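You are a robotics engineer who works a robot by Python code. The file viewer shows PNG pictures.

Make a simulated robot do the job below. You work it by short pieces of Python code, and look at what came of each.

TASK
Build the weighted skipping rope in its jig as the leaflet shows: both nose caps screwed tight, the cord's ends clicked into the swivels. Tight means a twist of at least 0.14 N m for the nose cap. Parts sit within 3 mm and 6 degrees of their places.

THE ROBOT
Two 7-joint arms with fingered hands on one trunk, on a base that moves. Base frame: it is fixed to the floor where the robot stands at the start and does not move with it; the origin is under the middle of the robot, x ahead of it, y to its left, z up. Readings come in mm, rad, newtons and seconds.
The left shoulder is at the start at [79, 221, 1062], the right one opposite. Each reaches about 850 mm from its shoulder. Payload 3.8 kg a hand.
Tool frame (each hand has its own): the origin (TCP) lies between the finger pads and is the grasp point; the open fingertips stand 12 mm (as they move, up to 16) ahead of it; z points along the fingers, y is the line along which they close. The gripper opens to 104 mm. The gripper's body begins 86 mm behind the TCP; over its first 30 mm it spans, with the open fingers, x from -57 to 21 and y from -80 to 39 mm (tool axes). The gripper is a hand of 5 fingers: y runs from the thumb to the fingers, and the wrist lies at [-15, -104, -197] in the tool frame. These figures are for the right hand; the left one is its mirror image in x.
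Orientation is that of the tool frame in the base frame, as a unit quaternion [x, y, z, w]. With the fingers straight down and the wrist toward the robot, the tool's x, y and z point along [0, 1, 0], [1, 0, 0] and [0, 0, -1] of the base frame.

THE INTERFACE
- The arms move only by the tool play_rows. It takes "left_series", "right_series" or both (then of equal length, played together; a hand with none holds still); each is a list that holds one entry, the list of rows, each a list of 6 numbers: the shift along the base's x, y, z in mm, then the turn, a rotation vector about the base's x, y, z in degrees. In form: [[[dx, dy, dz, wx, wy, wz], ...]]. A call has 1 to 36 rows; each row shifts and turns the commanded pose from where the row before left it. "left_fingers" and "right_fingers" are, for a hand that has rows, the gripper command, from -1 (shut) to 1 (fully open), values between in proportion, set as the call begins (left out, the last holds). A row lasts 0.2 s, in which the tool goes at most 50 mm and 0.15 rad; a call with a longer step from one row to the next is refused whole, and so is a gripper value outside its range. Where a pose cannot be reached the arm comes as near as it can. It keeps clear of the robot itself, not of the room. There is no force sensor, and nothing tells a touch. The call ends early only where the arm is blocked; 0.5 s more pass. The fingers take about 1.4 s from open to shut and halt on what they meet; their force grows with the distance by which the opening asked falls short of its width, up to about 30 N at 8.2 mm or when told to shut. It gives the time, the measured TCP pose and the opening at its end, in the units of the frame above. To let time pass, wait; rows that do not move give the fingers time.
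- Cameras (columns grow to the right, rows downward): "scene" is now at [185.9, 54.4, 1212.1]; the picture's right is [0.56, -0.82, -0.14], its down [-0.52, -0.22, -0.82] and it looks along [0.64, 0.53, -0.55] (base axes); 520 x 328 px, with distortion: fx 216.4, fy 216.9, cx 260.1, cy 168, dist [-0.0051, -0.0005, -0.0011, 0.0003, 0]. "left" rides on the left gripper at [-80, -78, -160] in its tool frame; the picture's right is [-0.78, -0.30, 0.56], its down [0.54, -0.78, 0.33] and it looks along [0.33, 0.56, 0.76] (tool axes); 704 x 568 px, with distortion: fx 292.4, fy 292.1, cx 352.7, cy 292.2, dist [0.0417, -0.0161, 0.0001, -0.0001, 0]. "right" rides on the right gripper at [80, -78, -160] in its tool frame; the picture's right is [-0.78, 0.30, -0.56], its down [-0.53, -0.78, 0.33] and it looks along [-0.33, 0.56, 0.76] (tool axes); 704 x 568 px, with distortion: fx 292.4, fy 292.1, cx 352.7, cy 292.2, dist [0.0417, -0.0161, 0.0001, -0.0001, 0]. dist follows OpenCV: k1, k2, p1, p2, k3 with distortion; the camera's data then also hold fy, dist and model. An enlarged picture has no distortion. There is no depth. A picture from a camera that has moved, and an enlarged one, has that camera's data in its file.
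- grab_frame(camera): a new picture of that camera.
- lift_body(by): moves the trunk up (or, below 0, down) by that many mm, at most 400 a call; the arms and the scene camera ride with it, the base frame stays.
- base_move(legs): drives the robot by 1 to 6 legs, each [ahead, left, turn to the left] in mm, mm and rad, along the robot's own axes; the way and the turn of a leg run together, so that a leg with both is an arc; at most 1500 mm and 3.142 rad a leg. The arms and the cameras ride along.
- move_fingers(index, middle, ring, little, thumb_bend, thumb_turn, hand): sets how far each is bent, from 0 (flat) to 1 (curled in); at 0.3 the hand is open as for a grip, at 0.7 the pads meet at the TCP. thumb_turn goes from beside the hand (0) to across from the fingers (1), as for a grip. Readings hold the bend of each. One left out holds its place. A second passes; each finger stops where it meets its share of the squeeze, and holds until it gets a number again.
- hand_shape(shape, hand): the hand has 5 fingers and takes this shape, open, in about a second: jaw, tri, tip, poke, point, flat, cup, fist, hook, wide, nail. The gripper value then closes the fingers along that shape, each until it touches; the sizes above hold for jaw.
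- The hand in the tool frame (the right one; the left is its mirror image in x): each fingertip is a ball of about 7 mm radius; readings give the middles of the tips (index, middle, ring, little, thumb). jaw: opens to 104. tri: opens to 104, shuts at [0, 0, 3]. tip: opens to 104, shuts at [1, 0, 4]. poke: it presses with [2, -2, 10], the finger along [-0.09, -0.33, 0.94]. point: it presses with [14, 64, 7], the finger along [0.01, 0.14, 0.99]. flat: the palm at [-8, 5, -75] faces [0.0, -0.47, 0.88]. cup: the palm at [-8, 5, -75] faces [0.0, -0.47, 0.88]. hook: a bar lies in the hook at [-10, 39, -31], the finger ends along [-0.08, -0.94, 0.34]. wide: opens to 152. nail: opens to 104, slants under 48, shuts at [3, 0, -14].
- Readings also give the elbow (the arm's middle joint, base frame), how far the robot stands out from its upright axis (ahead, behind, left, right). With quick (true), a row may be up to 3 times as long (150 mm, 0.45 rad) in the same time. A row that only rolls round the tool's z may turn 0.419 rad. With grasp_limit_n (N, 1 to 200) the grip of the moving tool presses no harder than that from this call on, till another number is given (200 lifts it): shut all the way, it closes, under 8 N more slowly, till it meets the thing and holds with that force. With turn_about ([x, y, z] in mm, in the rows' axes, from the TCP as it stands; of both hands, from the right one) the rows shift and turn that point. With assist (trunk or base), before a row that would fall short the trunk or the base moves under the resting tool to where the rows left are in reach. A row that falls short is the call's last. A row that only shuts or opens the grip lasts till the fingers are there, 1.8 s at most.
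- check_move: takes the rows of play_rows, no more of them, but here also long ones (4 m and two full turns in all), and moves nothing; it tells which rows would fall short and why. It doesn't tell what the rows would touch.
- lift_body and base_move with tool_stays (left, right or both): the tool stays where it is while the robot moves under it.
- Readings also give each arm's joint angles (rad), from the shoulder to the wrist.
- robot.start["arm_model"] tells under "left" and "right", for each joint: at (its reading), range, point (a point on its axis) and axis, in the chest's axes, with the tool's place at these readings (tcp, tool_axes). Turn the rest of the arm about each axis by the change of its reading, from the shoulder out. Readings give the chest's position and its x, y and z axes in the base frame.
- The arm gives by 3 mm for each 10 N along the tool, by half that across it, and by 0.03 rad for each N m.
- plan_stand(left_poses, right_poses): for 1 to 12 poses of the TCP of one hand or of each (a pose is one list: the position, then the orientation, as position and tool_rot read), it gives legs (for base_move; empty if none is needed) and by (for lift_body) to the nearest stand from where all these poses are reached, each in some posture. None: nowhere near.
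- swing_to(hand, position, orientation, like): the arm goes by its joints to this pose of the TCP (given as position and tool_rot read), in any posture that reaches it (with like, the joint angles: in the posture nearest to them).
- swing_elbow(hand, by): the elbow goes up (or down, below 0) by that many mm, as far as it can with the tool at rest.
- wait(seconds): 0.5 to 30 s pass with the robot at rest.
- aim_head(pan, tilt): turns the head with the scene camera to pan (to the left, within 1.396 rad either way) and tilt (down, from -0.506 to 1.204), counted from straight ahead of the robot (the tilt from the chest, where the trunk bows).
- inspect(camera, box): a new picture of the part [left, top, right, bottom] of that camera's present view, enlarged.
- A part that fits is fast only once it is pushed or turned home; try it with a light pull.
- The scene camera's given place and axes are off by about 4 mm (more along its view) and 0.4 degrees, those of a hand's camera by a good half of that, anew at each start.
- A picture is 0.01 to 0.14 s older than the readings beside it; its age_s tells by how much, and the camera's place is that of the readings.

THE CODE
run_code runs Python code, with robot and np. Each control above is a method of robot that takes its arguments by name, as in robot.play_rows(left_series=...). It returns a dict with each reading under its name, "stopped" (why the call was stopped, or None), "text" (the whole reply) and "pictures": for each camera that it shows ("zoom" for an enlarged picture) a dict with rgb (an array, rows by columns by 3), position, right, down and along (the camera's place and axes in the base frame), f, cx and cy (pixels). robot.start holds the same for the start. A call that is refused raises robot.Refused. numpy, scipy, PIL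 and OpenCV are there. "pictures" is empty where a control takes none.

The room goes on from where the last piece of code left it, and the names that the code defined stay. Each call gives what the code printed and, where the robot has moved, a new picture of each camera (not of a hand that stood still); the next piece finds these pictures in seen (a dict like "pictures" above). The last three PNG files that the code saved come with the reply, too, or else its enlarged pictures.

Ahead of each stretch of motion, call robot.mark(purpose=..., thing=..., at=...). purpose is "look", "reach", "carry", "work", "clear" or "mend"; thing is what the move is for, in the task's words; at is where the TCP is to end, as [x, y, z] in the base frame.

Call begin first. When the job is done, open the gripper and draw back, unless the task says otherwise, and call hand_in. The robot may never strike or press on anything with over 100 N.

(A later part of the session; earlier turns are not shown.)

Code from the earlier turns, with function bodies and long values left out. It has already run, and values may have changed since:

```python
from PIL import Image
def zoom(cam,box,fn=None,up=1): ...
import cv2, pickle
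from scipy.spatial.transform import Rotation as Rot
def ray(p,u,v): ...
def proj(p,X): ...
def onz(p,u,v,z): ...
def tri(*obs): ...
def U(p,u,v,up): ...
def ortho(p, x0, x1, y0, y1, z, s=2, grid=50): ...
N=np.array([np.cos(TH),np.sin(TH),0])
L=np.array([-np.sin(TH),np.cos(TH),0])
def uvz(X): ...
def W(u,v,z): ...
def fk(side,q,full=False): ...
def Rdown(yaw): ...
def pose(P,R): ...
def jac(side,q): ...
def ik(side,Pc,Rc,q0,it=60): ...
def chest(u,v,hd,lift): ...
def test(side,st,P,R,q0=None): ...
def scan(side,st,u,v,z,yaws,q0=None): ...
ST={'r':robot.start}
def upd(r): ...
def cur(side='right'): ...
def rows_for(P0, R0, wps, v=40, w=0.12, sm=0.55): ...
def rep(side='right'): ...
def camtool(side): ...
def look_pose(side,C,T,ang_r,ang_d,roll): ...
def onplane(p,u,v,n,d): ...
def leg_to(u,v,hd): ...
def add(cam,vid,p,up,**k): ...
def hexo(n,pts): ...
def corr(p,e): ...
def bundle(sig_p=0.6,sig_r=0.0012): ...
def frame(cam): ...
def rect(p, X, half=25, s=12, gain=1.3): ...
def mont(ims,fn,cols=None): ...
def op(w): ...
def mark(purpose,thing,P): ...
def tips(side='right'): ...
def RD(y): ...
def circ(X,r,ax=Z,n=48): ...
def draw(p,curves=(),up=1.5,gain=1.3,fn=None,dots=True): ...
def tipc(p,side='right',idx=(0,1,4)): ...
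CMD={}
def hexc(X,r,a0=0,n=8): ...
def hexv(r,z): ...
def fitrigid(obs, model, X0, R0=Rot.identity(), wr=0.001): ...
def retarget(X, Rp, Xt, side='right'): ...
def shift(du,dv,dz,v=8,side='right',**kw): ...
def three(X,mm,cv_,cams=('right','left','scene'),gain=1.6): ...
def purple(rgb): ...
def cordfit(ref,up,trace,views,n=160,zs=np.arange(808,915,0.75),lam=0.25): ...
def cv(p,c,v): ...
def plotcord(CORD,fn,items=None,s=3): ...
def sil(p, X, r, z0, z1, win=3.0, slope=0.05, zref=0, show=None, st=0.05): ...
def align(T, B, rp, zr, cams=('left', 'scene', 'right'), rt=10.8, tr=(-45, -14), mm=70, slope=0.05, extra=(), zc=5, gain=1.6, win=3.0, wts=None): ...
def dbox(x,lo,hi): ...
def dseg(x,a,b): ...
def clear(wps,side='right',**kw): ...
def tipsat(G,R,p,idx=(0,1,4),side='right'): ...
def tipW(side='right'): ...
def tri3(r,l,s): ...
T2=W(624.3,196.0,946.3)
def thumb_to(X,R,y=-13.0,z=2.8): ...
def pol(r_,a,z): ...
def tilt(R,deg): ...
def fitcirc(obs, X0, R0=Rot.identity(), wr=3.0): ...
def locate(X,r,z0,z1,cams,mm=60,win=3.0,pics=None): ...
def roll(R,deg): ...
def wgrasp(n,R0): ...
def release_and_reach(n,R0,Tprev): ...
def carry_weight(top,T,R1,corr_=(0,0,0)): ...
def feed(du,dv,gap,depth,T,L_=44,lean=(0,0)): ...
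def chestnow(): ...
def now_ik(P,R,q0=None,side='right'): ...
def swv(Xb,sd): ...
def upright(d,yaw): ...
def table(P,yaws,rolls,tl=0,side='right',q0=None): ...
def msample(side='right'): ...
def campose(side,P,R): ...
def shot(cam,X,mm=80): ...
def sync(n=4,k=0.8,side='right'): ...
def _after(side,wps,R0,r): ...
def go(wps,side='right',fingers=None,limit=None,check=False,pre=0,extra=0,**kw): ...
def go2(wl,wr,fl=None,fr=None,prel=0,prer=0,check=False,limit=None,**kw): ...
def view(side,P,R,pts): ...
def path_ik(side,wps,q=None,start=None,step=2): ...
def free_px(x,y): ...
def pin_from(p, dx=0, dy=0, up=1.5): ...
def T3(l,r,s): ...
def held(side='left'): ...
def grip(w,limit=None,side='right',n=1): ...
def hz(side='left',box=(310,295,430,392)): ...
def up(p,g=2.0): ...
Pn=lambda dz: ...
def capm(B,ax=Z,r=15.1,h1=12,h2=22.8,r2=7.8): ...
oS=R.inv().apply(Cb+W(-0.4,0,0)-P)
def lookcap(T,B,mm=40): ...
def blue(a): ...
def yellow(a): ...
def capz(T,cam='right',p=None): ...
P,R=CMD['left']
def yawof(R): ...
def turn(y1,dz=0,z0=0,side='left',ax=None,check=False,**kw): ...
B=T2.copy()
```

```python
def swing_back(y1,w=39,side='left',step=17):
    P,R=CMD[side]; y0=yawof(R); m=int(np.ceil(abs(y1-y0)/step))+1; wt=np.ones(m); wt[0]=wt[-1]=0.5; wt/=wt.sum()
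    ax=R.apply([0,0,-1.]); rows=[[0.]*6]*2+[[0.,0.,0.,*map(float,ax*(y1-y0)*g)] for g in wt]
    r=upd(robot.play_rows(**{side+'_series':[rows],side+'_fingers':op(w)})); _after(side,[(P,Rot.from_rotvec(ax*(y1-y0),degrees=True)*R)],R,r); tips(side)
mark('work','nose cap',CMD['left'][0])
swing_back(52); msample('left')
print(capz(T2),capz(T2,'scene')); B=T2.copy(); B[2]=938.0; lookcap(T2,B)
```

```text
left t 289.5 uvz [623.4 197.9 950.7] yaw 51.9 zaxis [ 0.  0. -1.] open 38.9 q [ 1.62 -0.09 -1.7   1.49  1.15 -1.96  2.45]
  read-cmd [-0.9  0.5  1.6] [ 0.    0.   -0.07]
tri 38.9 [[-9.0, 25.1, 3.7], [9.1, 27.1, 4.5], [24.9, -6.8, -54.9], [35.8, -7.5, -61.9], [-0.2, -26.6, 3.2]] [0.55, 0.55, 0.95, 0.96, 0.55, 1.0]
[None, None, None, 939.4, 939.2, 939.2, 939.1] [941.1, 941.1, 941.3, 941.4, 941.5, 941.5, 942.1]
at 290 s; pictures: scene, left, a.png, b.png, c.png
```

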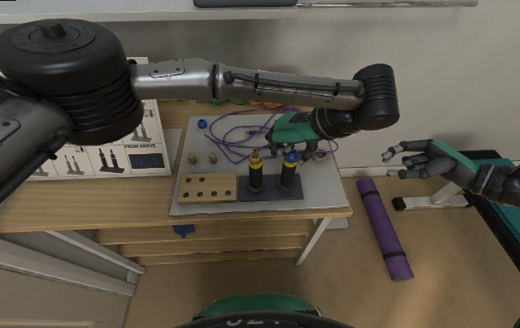

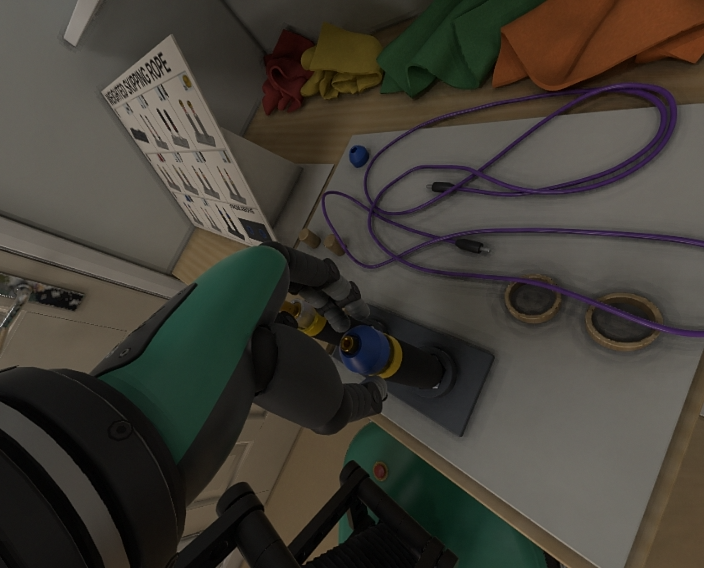

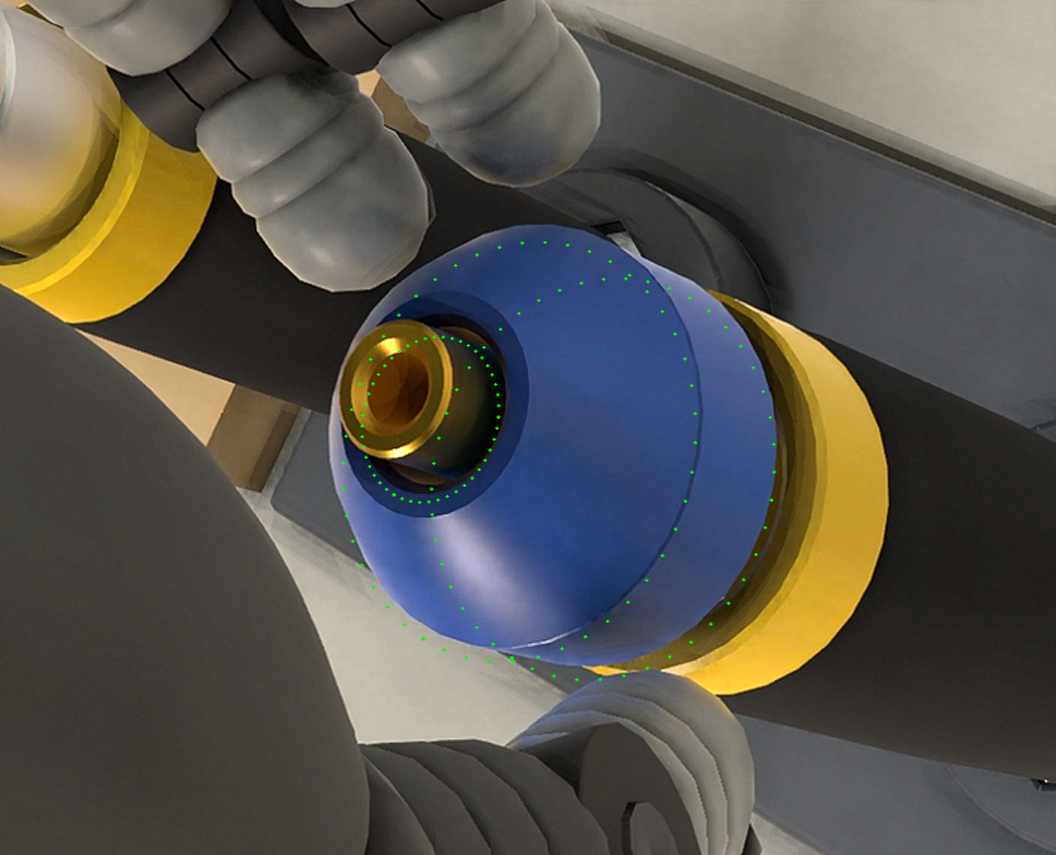

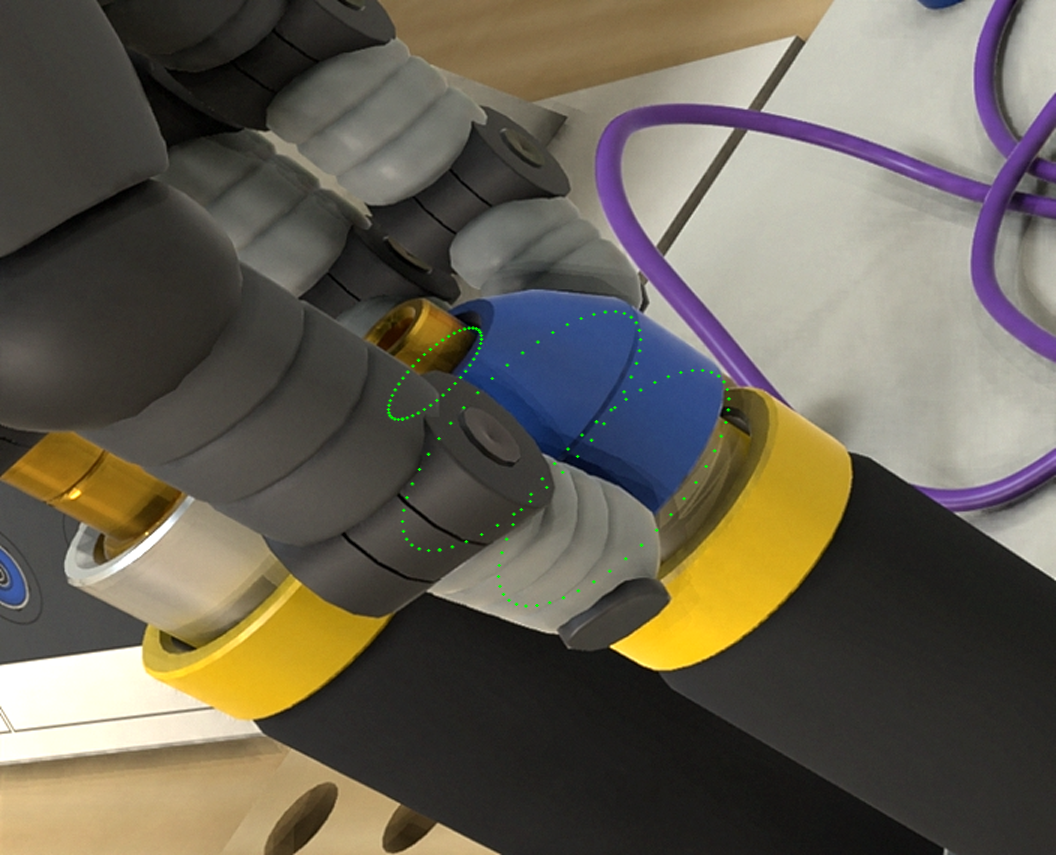

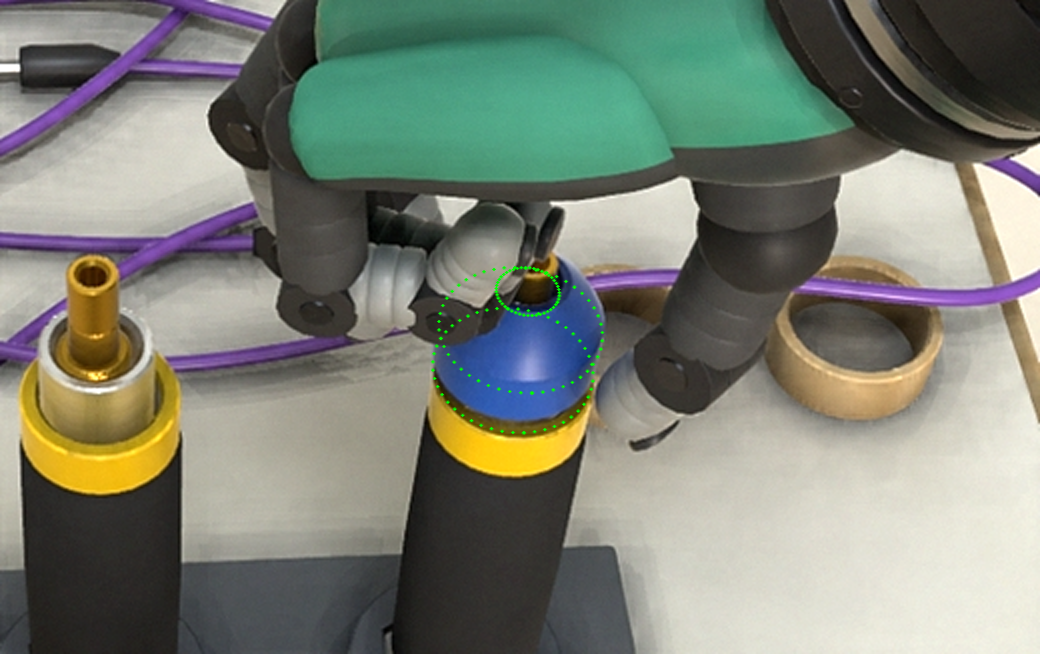

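```python
def gap(T,cam='right',p=None):
    p=p or shot(cam,T+[0,0,-10],30); d=p['position']-T; a0=np.arctan2(d[1],d[0]); zs=np.arange(914,952,0.05); out=[]
    for da in (-50,-35,-20,0,20,35,50):
        a=a0+np.radians(da); X=np.c_[np.full_like(zs,T[0]+15.2*np.cos(a)),np.full_like(zs,T[1]+15.2*np.sin(a)),zs]
        uv=proj(p,X).astype(np.float32); px=cv2.remap(p['rgb'],uv[None,:,0],uv[None,:,1],cv2.INTER_LINEAR)[0]; m=blue(px); y=yellow(px)
        out.append(round(float(zs[m.argmax()]-zs[y.argmax()]),2) if m.sum()>30 and y.sum()>30 else None)
    Image.fromarray(up(p,1.8)).save('c.png'); return out
print('before',gap(T2),gap(T2,'scene'), ST['r']['chest position'],ST['r']['chest axes'],ST['r']['robot x, y, heading'])
sync(1,0.6,'left')
A2=T2+W(-0.2,0.3,0)
P,R=CMD['left']; G=np.r_[A2[:2],950.2]-R.apply([oS[0],oS[1],0])
go([(G,None,2)],side='left',fingers=op(20),limit=20,extra=2); tips('left')
turn(-25,dz=-0.4); print('mid',gap(T2))
turn(-120,dz=-0.5); print('end',gap(T2,'scene')); lookcap(T2,B)
```

```text
before [None, None, None, 18.55, 18.6, 18.7, 18.8] [17.6, 17.5, 17.95, 18.2, 18.65, 18.8, 19.95] [126.8, 325.1, 1206.6] [[0.9726, 0.2164, -0.0845], [-0.2172, 0.9761, 0.0001], [0.0825, 0.0183, 0.9964]] [129.9, 325.9, 0.214]
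sync left [-0.5  0.3  1. ] [ 0.    0.   -0.04]
left t 291.8 uvz [622.9 194.3 949.6] yaw 51.7 zaxis [ 0.001  0.002 -1.   ] open 24.3 q [ 1.62 -0.1  -1.7   1.48  1.14 -1.96  2.44]
  read-cmd [-0.9 -1.3 -0.6] [ 0.11 -0.02 -0.25]
tri 24.3 [[-9.1, 17.2, 3.8], [9.3, 17.0, 3.1], [24.5, -4.4, -65.6], [36.9, -6.2, -70.2], [-0.1, -20.8, 3.3]] [0.62, 0.63, 1.0, 1.0, 0.59, 1.0]
left t 295.3 uvz [623.6 196.8 950.4] yaw -25.1 zaxis [ 0.001 -0.006 -1.   ] open 23.3 q [ 1.74  0.34 -1.82  1.96  0.9  -1.15  1.41]
  read-cmd [0.4 0.3 0.6] [-0.34 -0.13 -0.09]
tri 23.3 [[-9.1, 17.2, 3.8], [9.3, 18.1, 4.6], [24.5, -4.4, -65.6], [36.9, -6.2, -70.2], [-0.1, -20.8, 3.3]] [0.61, 0.62, 1.0, 1.0, 0.59, 1.0]
mid [17.9, 18.05, 18.1, 18.15, 18.35, 18.5, 18.75]
left t 298.4 uvz [624.9 196.9 949.1] yaw -120.1 zaxis [-0.002 -0.006 -1.   ] open 22.8 q [ 1.55  0.3  -1.61  1.42  2.06 -1.15 -1.11]
  read-cmd [ 0.6 -0.2 -0.2] [-0.34  0.05 -0.14]
tri 22.8 [[-9.1, 17.2, 3.8], [9.3, 18.1, 4.6], [24.5, -4.4, -65.6], [36.9, -6.2, -70.2], [-0.1, -20.8, 3.3]] [0.62, 0.62, 1.0, 1.0, 0.6, 1.0]
end [16.5, 16.7, 17.05, 17.5, 18.15, None, None]
at 298 s; pictures: scene, left, a.png, b.png, c.png
```

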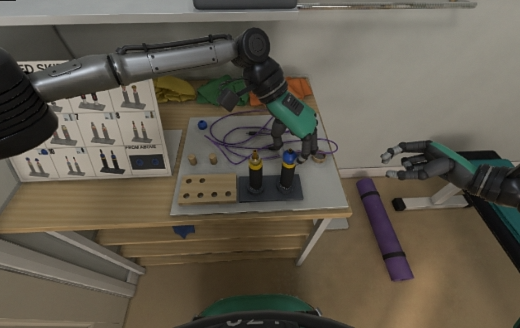

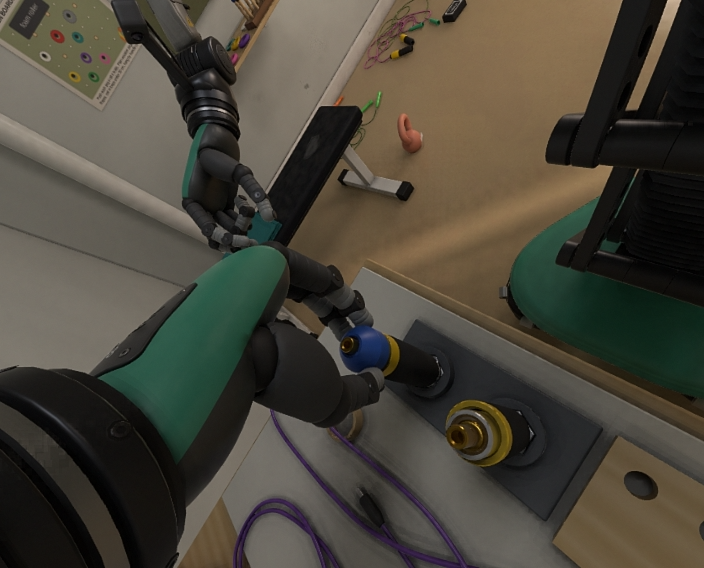

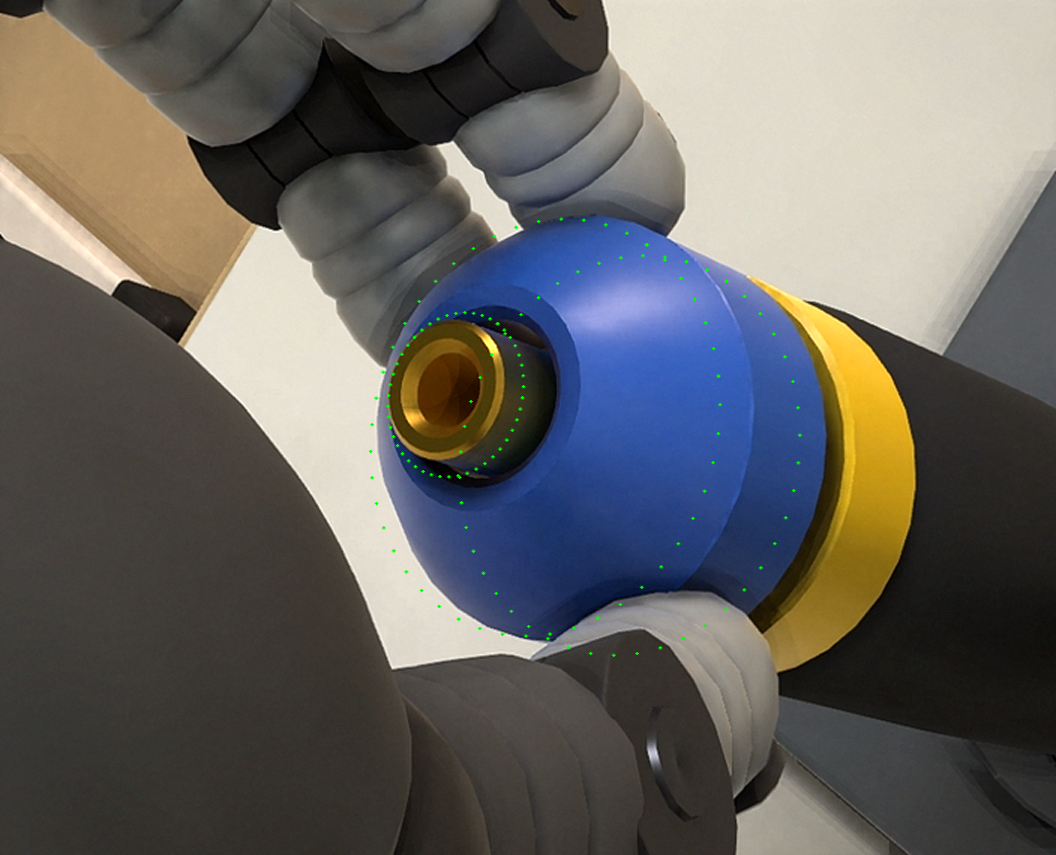

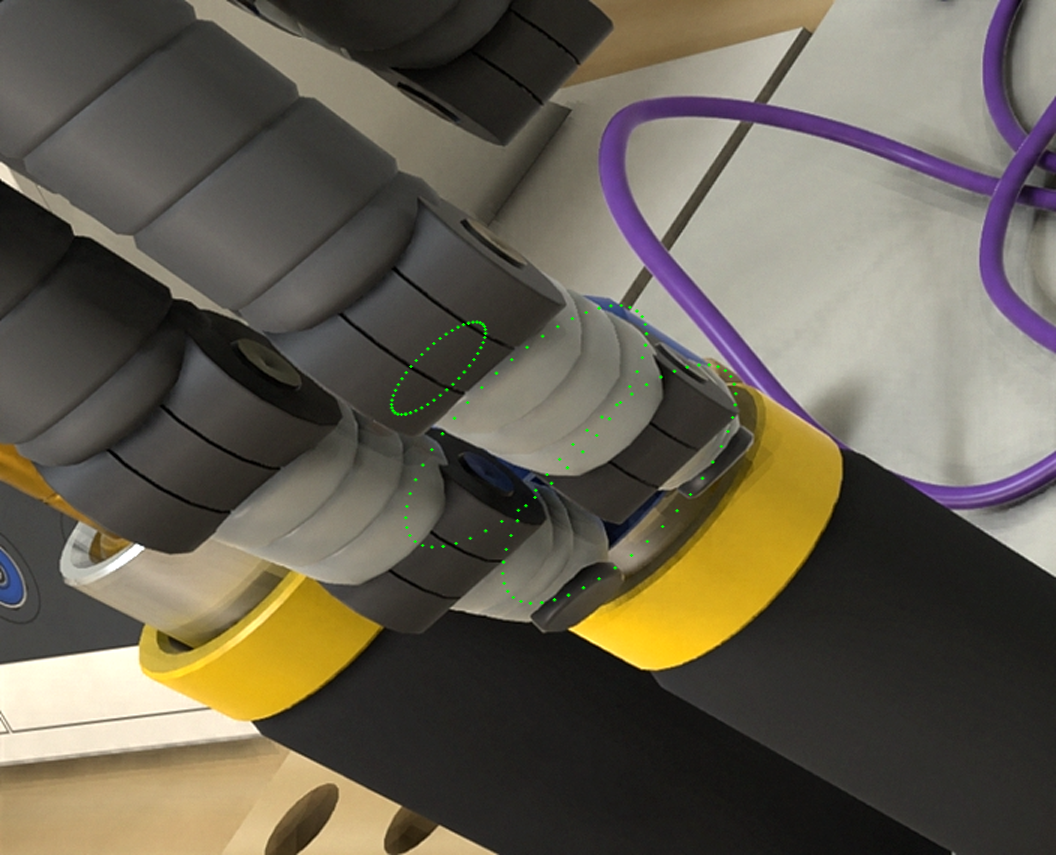

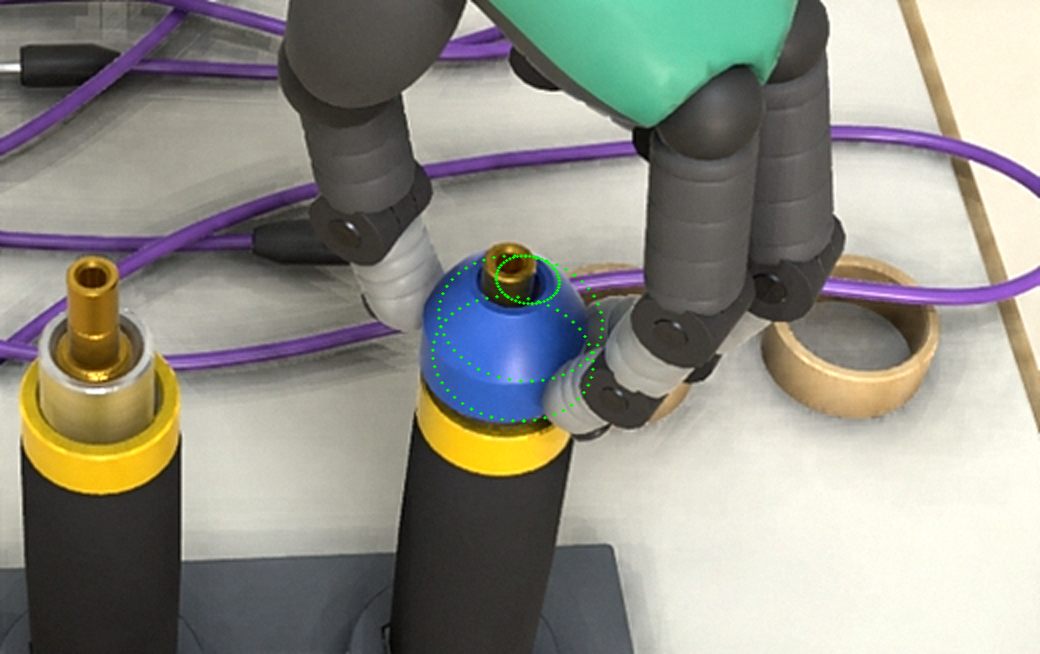

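```python
def stroke(T,A,zg,y0=52,y1=-120,ask=20,limit=20,end=W(-0.4,-1.3,0),dz=-0.9):
    swing_back(y0,step=15); g=gap(T); print('open',g)
    P,R=CMD['left']; G=np.r_[A[:2],zg]-R.apply([oS[0],oS[1],0])
    go([(G,None,2)],side='left',fingers=op(ask),limit=limit,extra=2); tips('left')
    turn(y1,dz=dz,sh=end); return g
def turn(y1,dz=0,z0=0,side='left',sh=np.zeros(3),**kw):
    P,R=CMD[side]; y0=yawof(R); A=P+R.apply([oS[0],oS[1],0])
    rows=[]; Pp=P.copy(); m=int(np.ceil(abs(y1-y0)/8.2))+1; w=np.ones(m); w[0]=w[-1]=0.5; f=np.cumsum(w)/w.sum(); fp=0
    for g in f:
        Rz=Rot.from_euler('z',(y1-y0)*g,degrees=True); Pn=A+Rz.apply(P-A)+[0,0,dz*g]+sh*g*g
        rows.append([*map(float,Pn-Pp),0.,0.,float((y1-y0)*(g-fp))]); Pp=Pn; fp=g
    r=upd(robot.play_rows(**{side+'_series':[rows]},**kw)); _after(side,[(Pp,Rz*R)],R,r); tips(side)
stroke(T2,A2,949.3); print('end',gap(T2,'scene')); lookcap(T2,B)
```

```text
left t 302.8 uvz [624.8 197.  949.5] yaw 51.9 zaxis [ 0.002 -0.001 -1.   ] open 38.5 q [ 1.62 -0.1  -1.71  1.49  1.15 -1.95  2.45]
  read-cmd [ 0.5 -0.1  0.2] [-0.02 -0.11 -0.07]
tri 38.5 [[-9.4, 26.8, 4.2], [9.4, 25.7, 4.1], [24.6, -6.5, -55.5], [35.8, -7.4, -61.9], [-0.3, -27.0, 3.1]] [0.55, 0.55, 0.95, 0.96, 0.55, 1.0]
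open [None, None, None, None, 17.8, 18.05, 18.15]
left t 305.6 uvz [624.6 195.1 950.4] yaw 51.8 zaxis [ 0.005  0.002 -1.   ] open 22.3 q [ 1.62 -0.1  -1.71  1.48  1.15 -1.95  2.44]
  read-cmd [ 0.8 -0.4  1.1] [ 0.17 -0.27 -0.18]
tri 22.3 [[-9.9, 18.0, 4.6], [9.3, 16.2, 4.2], [24.6, -4.1, -65.3], [37.1, -6.2, -70.8], [0.4, -21.6, 3.6]] [0.61, 0.62, 1.0, 1.0, 0.6, 1.0]
left t 310.5 uvz [624.5 195.6 949.8] yaw -120.4 zaxis [-0.001 -0.002 -1.   ] open 23.4 q [ 1.52  0.29 -1.56  1.41  2.02 -1.18 -1.1 ]
  read-cmd [ 0.6 -0.2  1.4] [-0.11  0.02 -0.36]
tri 23.4 [[-9.9, 18.0, 4.6], [9.3, 16.2, 4.2], [24.6, -4.1, -65.3], [37.1, -6.2, -70.8], [0.4, -21.7, 3.1]] [0.62, 0.62, 1.0, 1.0, 0.6, 1.0]
end [15.85, 16.05, 16.1, 16.65, 17.0, 17.35, None]
at 311 s; pictures: scene, a.png, b.png, c.png
```

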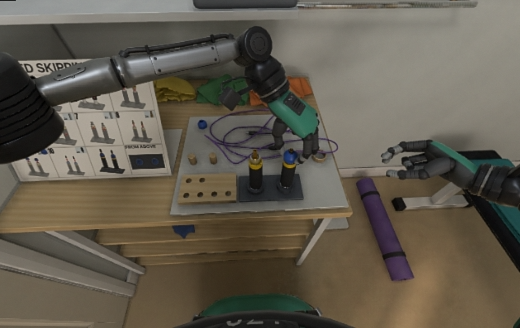

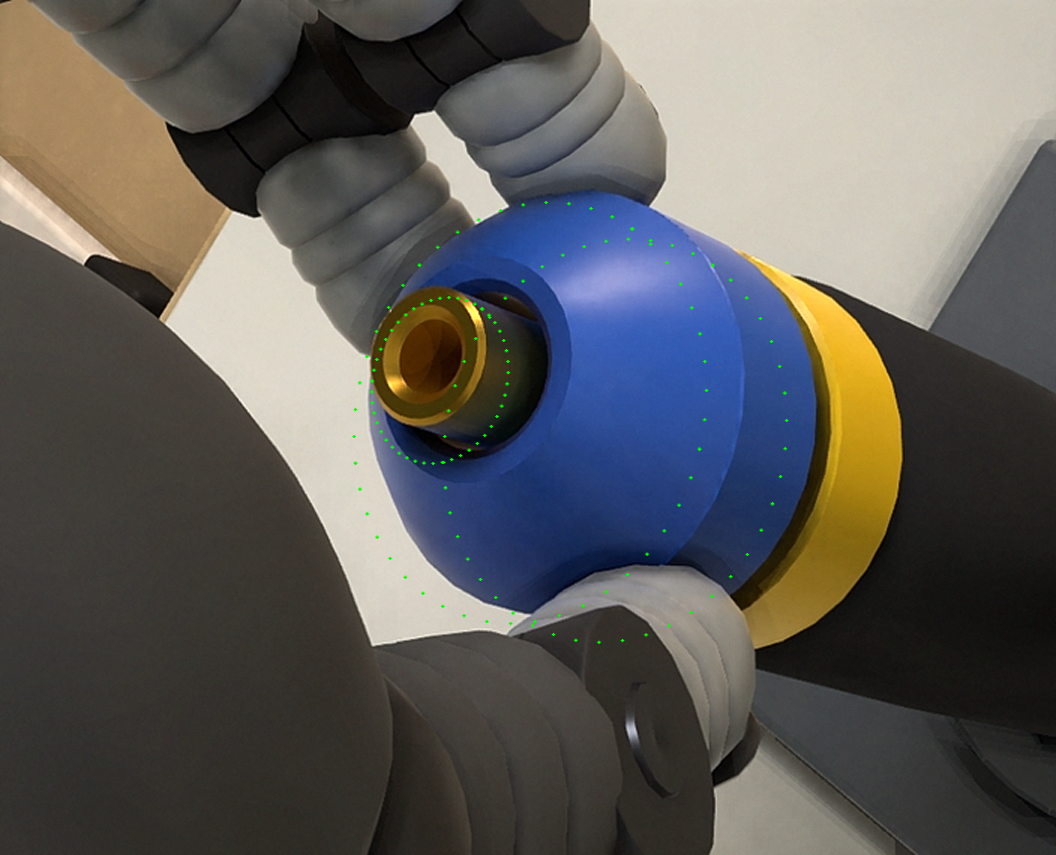

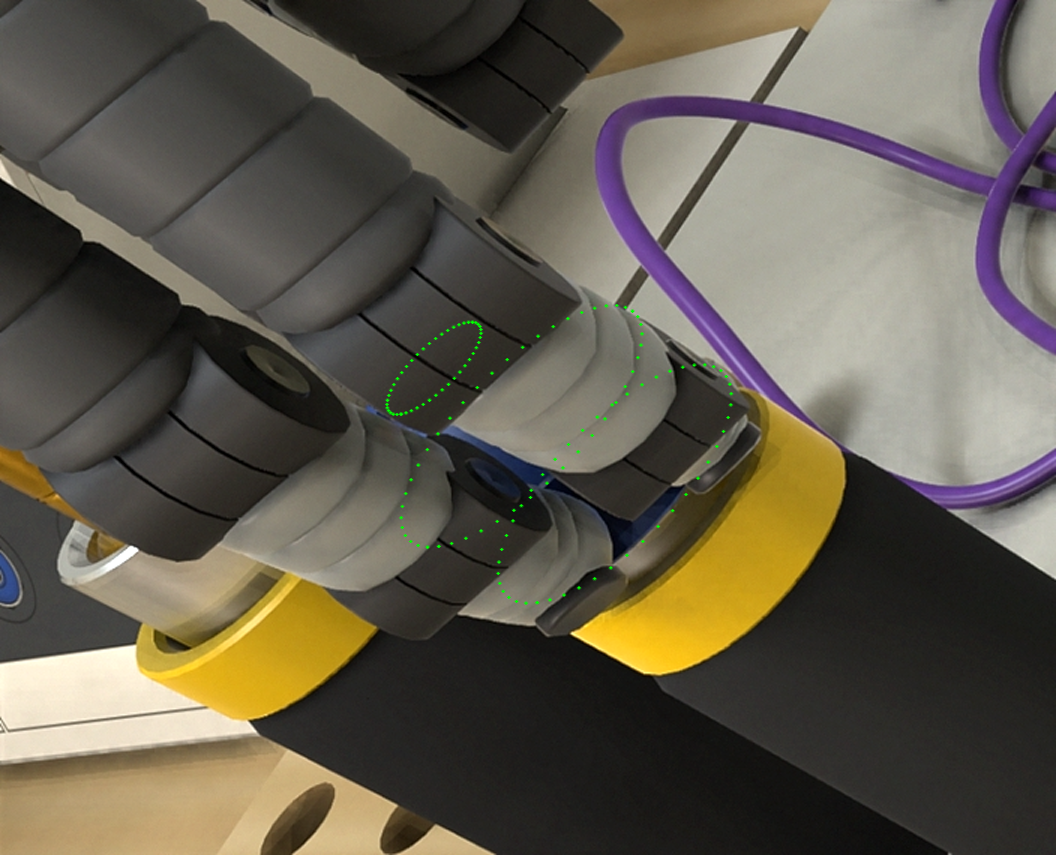

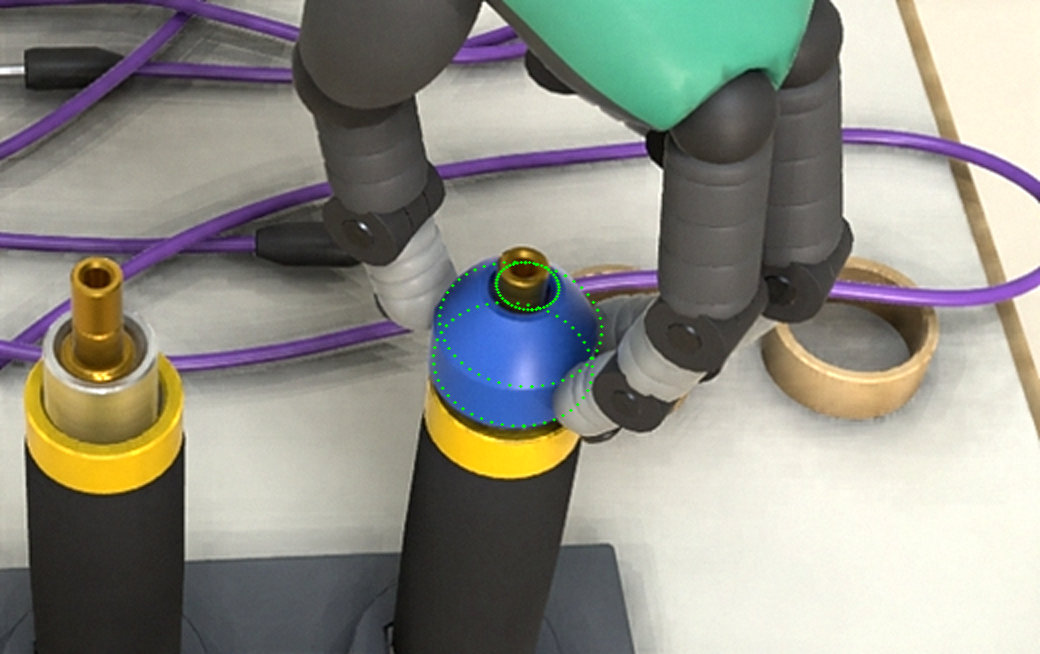

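```python
stroke(T2,A2,948.4,y1=-135,dz=-1.0,end=W(-0.5,-1.4,0)); print('end',gap(T2,'scene')); B[2]=936; lookcap(T2,B)
```

```text
left t 314.9 uvz [624.4 194.9 949.8] yaw 51.7 zaxis [ 0.003  0.001 -1.   ] open 39.4 q [ 1.59 -0.1  -1.69  1.48  1.11 -1.97  2.44]
  read-cmd [ 0.5 -0.9  1.4] [ 0.09 -0.14 -0.29]
tri 39.4 [[-9.3, 25.3, 4.1], [9.1, 26.7, 4.1], [25.3, -7.1, -55.9], [35.6, -8.4, -62.4], [-0.3, -28.4, 3.2]] [0.55, 0.55, 0.95, 0.96, 0.54, 1.0]
open [None, None, None, None, 17.2, 17.3, 17.5]
left t 317.3 uvz [623.7 195.1 949.6] yaw 51.7 zaxis [ 0.003  0.001 -1.   ] open 24.7 q [ 1.59 -0.1  -1.68  1.48  1.11 -1.97  2.44]
  read-cmd [-0.1 -0.4  1.2] [ 0.09 -0.14 -0.29]
tri 24.7 [[-9.4, 18.9, 3.0], [8.4, 18.9, 2.5], [24.4, -4.5, -65.6], [36.5, -5.9, -70.1], [0.3, -17.8, 2.2]] [0.61, 0.62, 1.0, 1.0, 0.6, 1.0]
left t 322.6 uvz [624.1 195.6 950.5] yaw -135.2 zaxis [-0.003 -0.001 -1.   ] open 24.7 q [ 1.53  0.2  -1.56  1.26  2.09 -1.35 -1.37]
  read-cmd [ 0.1 -0.   3.1] [-0.08  0.14 -0.16]
tri 24.7 [[-9.4, 18.9, 3.0], [10.4, 18.5, 3.3], [26.0, -4.9, -64.6], [36.5, -5.9, -70.1], [0.3, -17.8, 2.2]] [0.61, 0.62, 1.0, 1.0, 0.61, 1.0]
end [16.1, 15.5, 15.6, 15.8, 16.1, None, 29.95]
at 323 s; pictures: scene, left, a.png, b.png, c.png
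```

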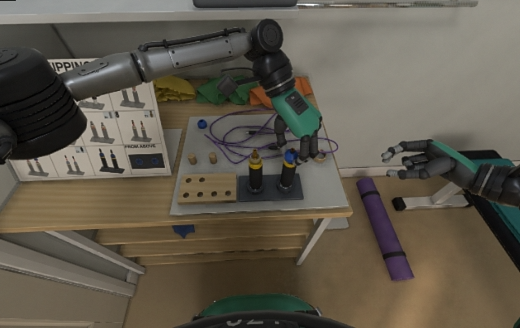

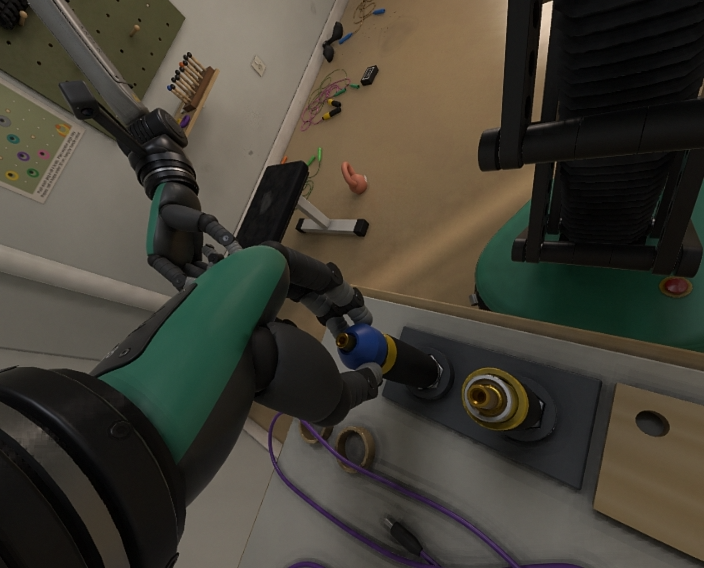

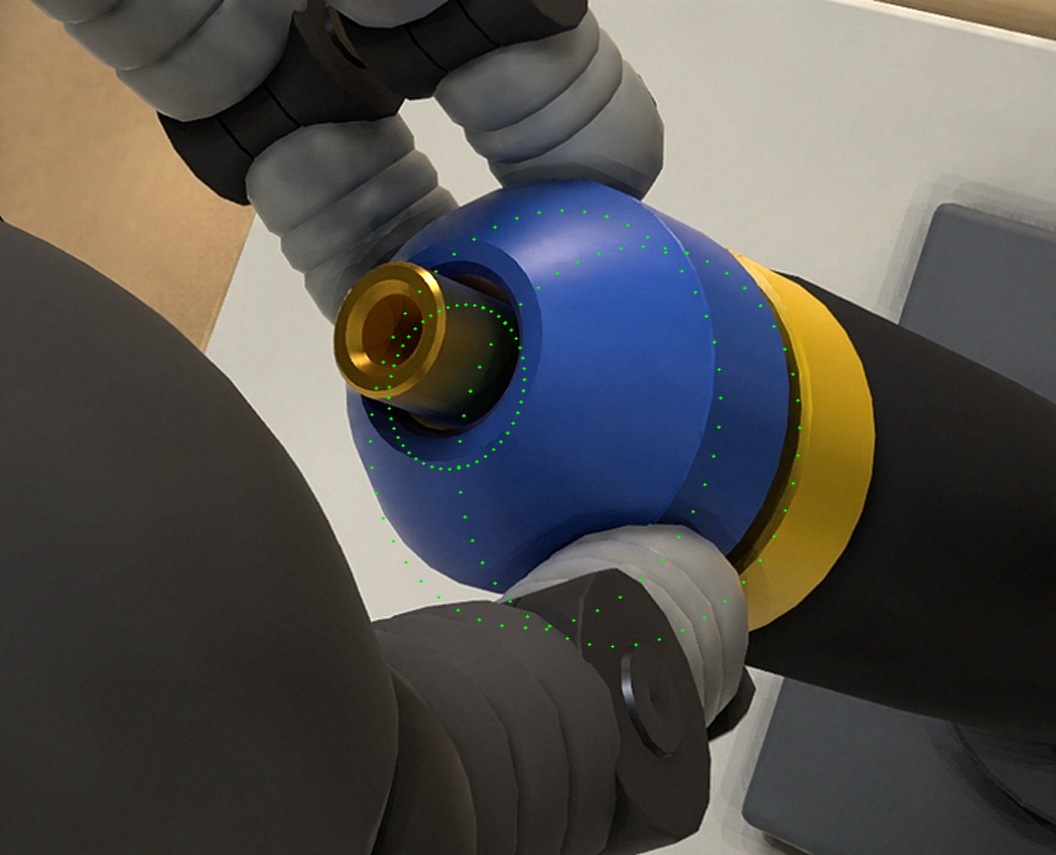

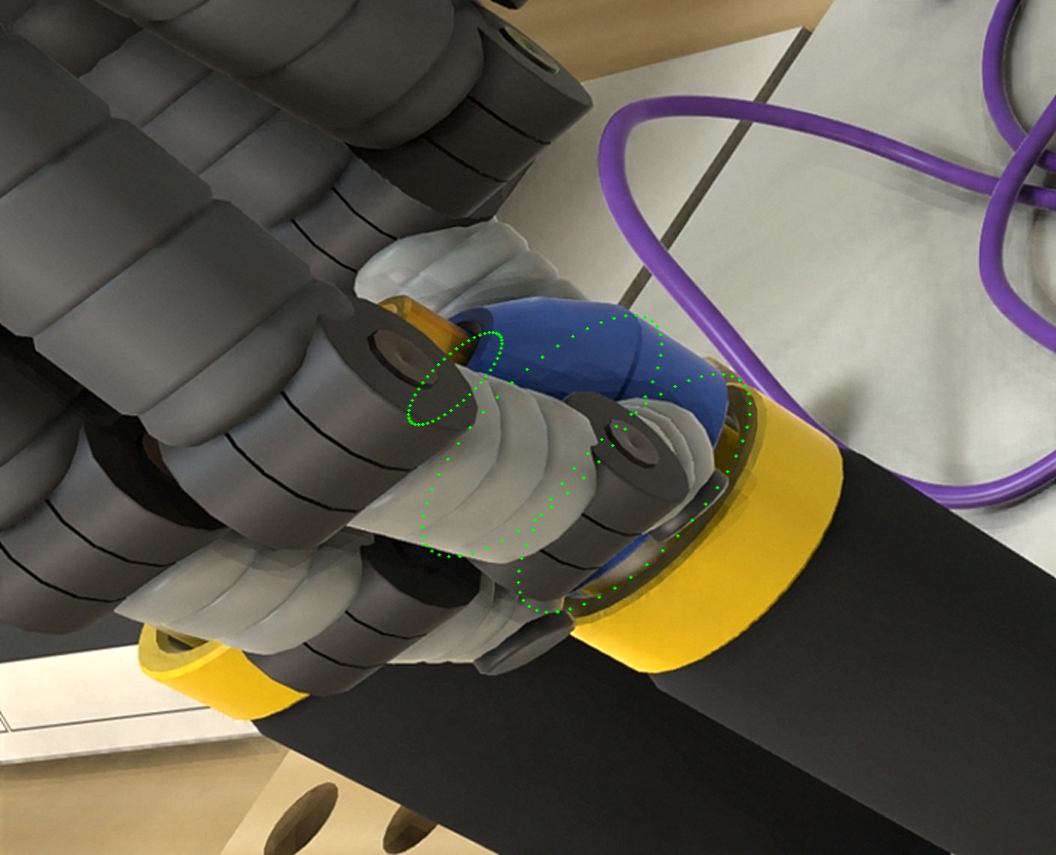

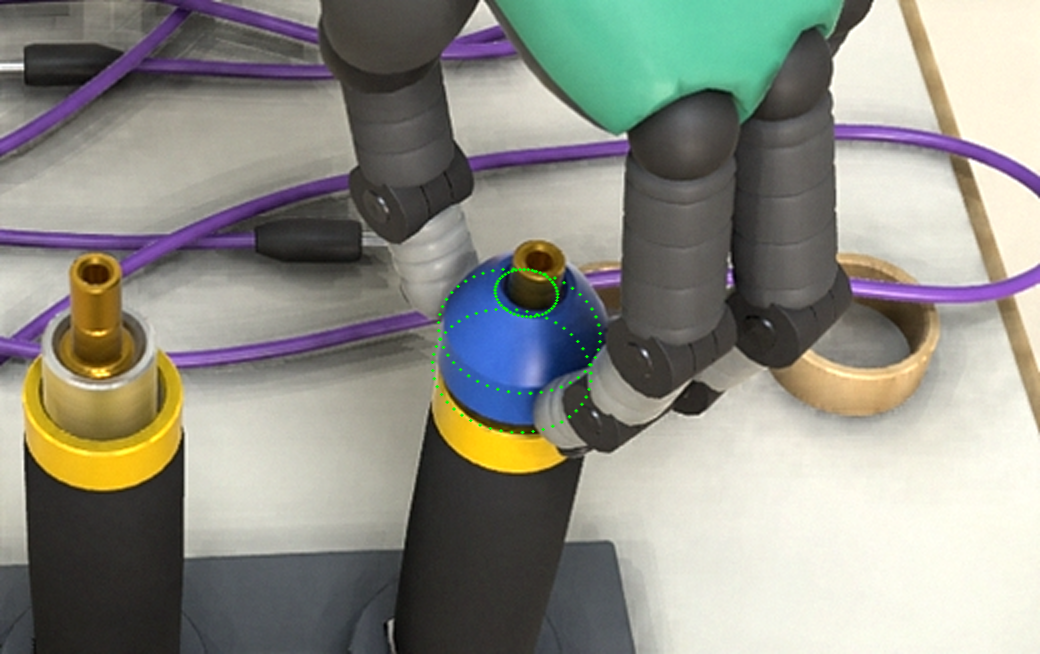

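```python
stroke(T2,A2,947.6,y1=-135,dz=-0.5,end=W(-0.3,-0.7,0)); print('end',gap(T2,'scene')); B[2]=937; lookcap(T2,B)
```

```text
left t 327.0 uvz [624.4 196.8 950.7] yaw 51.8 zaxis [-0.004 -0.003 -1.   ] open 39.6 q [ 1.59 -0.09 -1.68  1.48  1.12 -1.97  2.43]
  read-cmd [0.4 1.2 3.3] [-0.2   0.16 -0.18]
tri 39.6 [[-7.3, 26.4, 3.6], [8.5, 25.6, 4.5], [24.9, -6.9, -55.7], [35.5, -8.3, -62.2], [0.4, -27.4, 2.5]] [0.55, 0.55, 0.95, 0.96, 0.54, 1.0]
open [None, None, None, None, 16.35, 16.5, 16.45]
left t 329.9 uvz [623.5 195.1 951.2] yaw 51.6 zaxis [-0.001 -0.002 -1.   ] open 23.4 q [ 1.59 -0.09 -1.68  1.48  1.11 -1.97  2.43]
  read-cmd [-0.3 -0.4  3.6] [-0.11  0.02 -0.43]
tri 23.4 [[-8.9, 17.7, 4.5], [8.6, 15.7, 3.4], [25.2, -3.7, -66.0], [37.6, -6.2, -69.8], [-0.2, -20.5, 3.7]] [0.62, 0.64, 1.0, 1.0, 0.6, 1.0]
left t 335.2 uvz [624.2 196.4 950.8] yaw -135.4 zaxis [-0.005 -0.002 -1.   ] open 23.0 q [ 1.52  0.19 -1.55  1.25  2.08 -1.37 -1.37]
  read-cmd [-0.   0.1  3.7] [-0.16  0.28 -0.41]
tri 23.0 [[-8.9, 17.7, 4.5], [8.6, 15.7, 3.4], [25.2, -3.7, -66.0], [37.6, -6.2, -69.8], [-1.0, -21.3, 3.1]] [0.62, 0.64, 1.0, 1.0, 0.6, 1.0]
end [14.7, 14.8, 15.1, 15.35, None, None, None]
at 335 s; pictures: scene, a.png, b.png, c.png
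```

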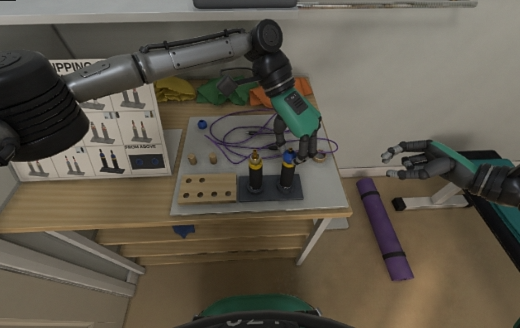

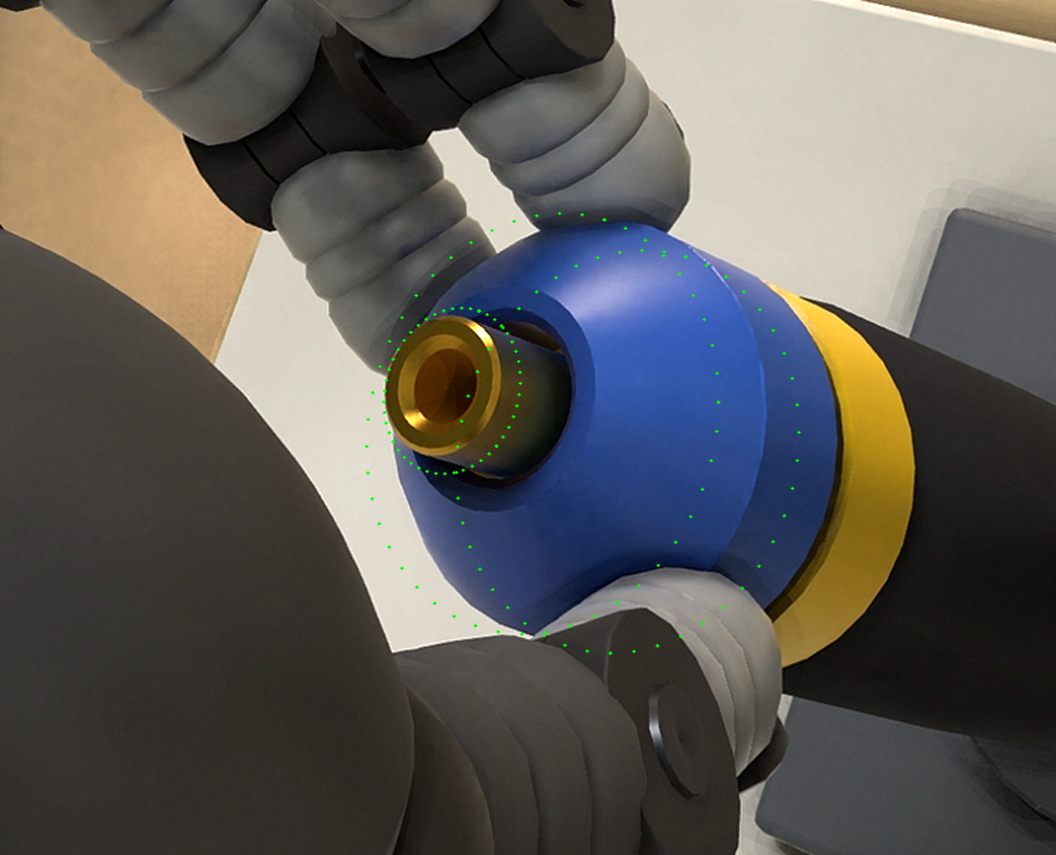

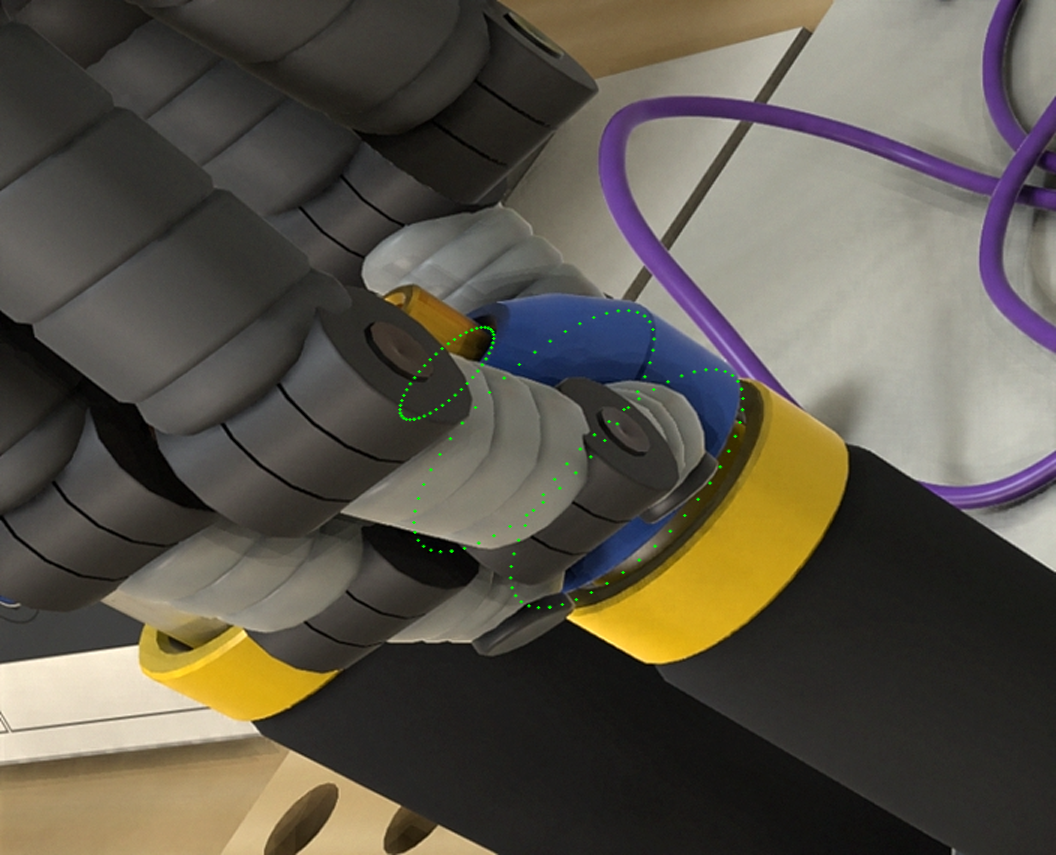

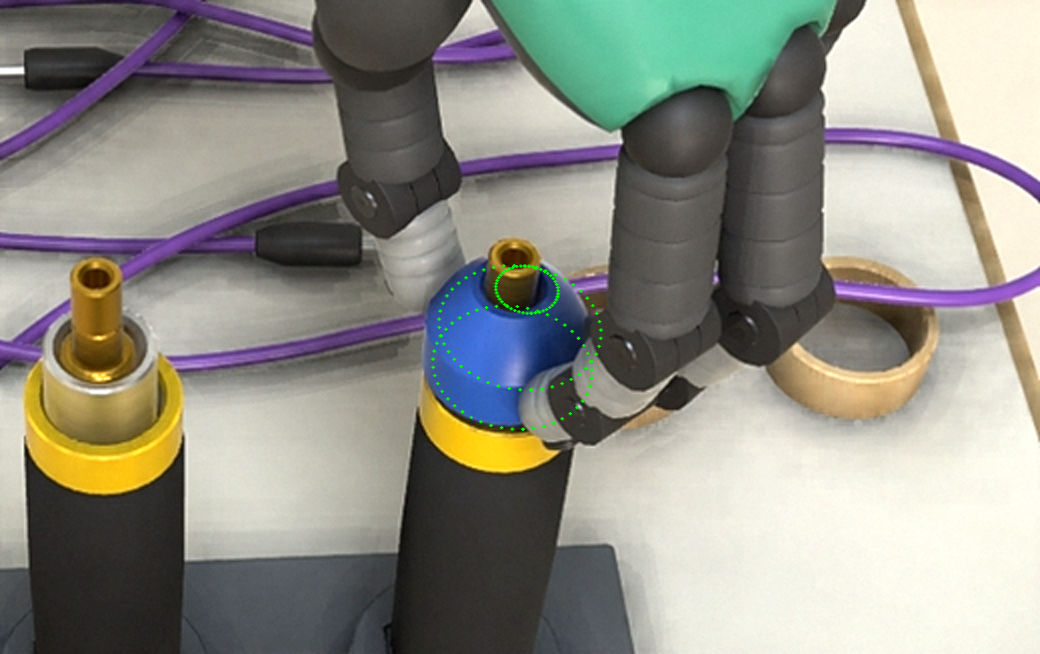

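```python
import inspect as I
print(CMD['left'])
print(uvz(CMD['left'][0]))
```

```text
(array([564.03164909, 331.71968964, 947.1       ]), Rotation.from_matrix(array([[ 0.8480481 , -0.52991926,  0.        ],
                            [-0.52991926, -0.8480481 , -0.        ],
                            [ 0.        ,  0.        , -1.        ]])))
[624.2 196.3 947.1]
at 335 s; pictures: none, as the robot has not moved
```

```python
mark('work','blue nose cap on the right tube',np.r_[A2[:2],948])
g=stroke(T2,A2,945.2,y1=-135,dz=-0.6,end=W(-0.3,-1.1,0))
rep('left'); print(gap(T2)); lookcap(T2,np.r_[T2[:2],936.2])
```

```text
left t 339.7 uvz [622.7 194.7 949.5] yaw 51.8 zaxis [ 0.002 -0.001 -1.   ] open 39.1 q [ 1.59 -0.09 -1.68  1.48  1.11 -1.97  2.44]
  read-cmd [-1.5 -1.6  2.4] [-0.02 -0.11 -0.18]
tri 39.1 [[-9.2, 26.1, 3.7], [8.0, 26.6, 2.5], [24.0, -7.2, -56.0], [35.7, -8.1, -61.5], [0.2, -28.1, 1.6]] [0.55, 0.55, 0.95, 0.96, 0.55, 1.0]
open [None, None, None, 15.45, 15.6, 15.65, 15.75]
left t 341.8 uvz [623.  194.8 948.4] yaw 51.6 zaxis [ 0.004 -0.002 -1.   ] open 23.3 q [ 1.59 -0.09 -1.69  1.48  1.11 -1.96  2.44]
  read-cmd [-0.8 -0.8  3.2] [-0.05 -0.22 -0.41]
tri 23.3 [[-8.7, 19.7, 4.5], [9.1, 17.5, 3.1], [25.0, -5.9, -63.9], [35.2, -5.8, -70.7], [0.1, -19.7, 2.5]] [0.61, 0.62, 1.0, 1.0, 0.6, 1.0]
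left t 347.2 uvz [624.6 194.9 948.2] yaw -135.5 zaxis [-0.005 -0.004 -1.   ] open 24.0 q [ 1.52  0.19 -1.57  1.25  2.1  -1.35 -1.38]
  read-cmd [ 0.4 -1.   3.6] [-0.3   0.2  -0.52]
tri 24.0 [[-8.0, 18.5, 3.4], [9.0, 16.9, 3.5], [25.3, -3.8, -65.9], [37.9, -6.0, -70.5], [0.1, -19.7, 2.5]] [0.61, 0.63, 1.0, 1.0, 0.61, 1.0]
left t 347.2 uvz [624.6 194.9 948.2] yaw -135.5 zaxis [-0.005 -0.004 -1.   ] open 24.0 q [ 1.52  0.19 -1.57  1.25  2.1  -1.35 -1.38]
[None, None, 14.75, None, None, 15.0, 15.05]
at 347 s; pictures: scene, a.png, b.png, c.png
```

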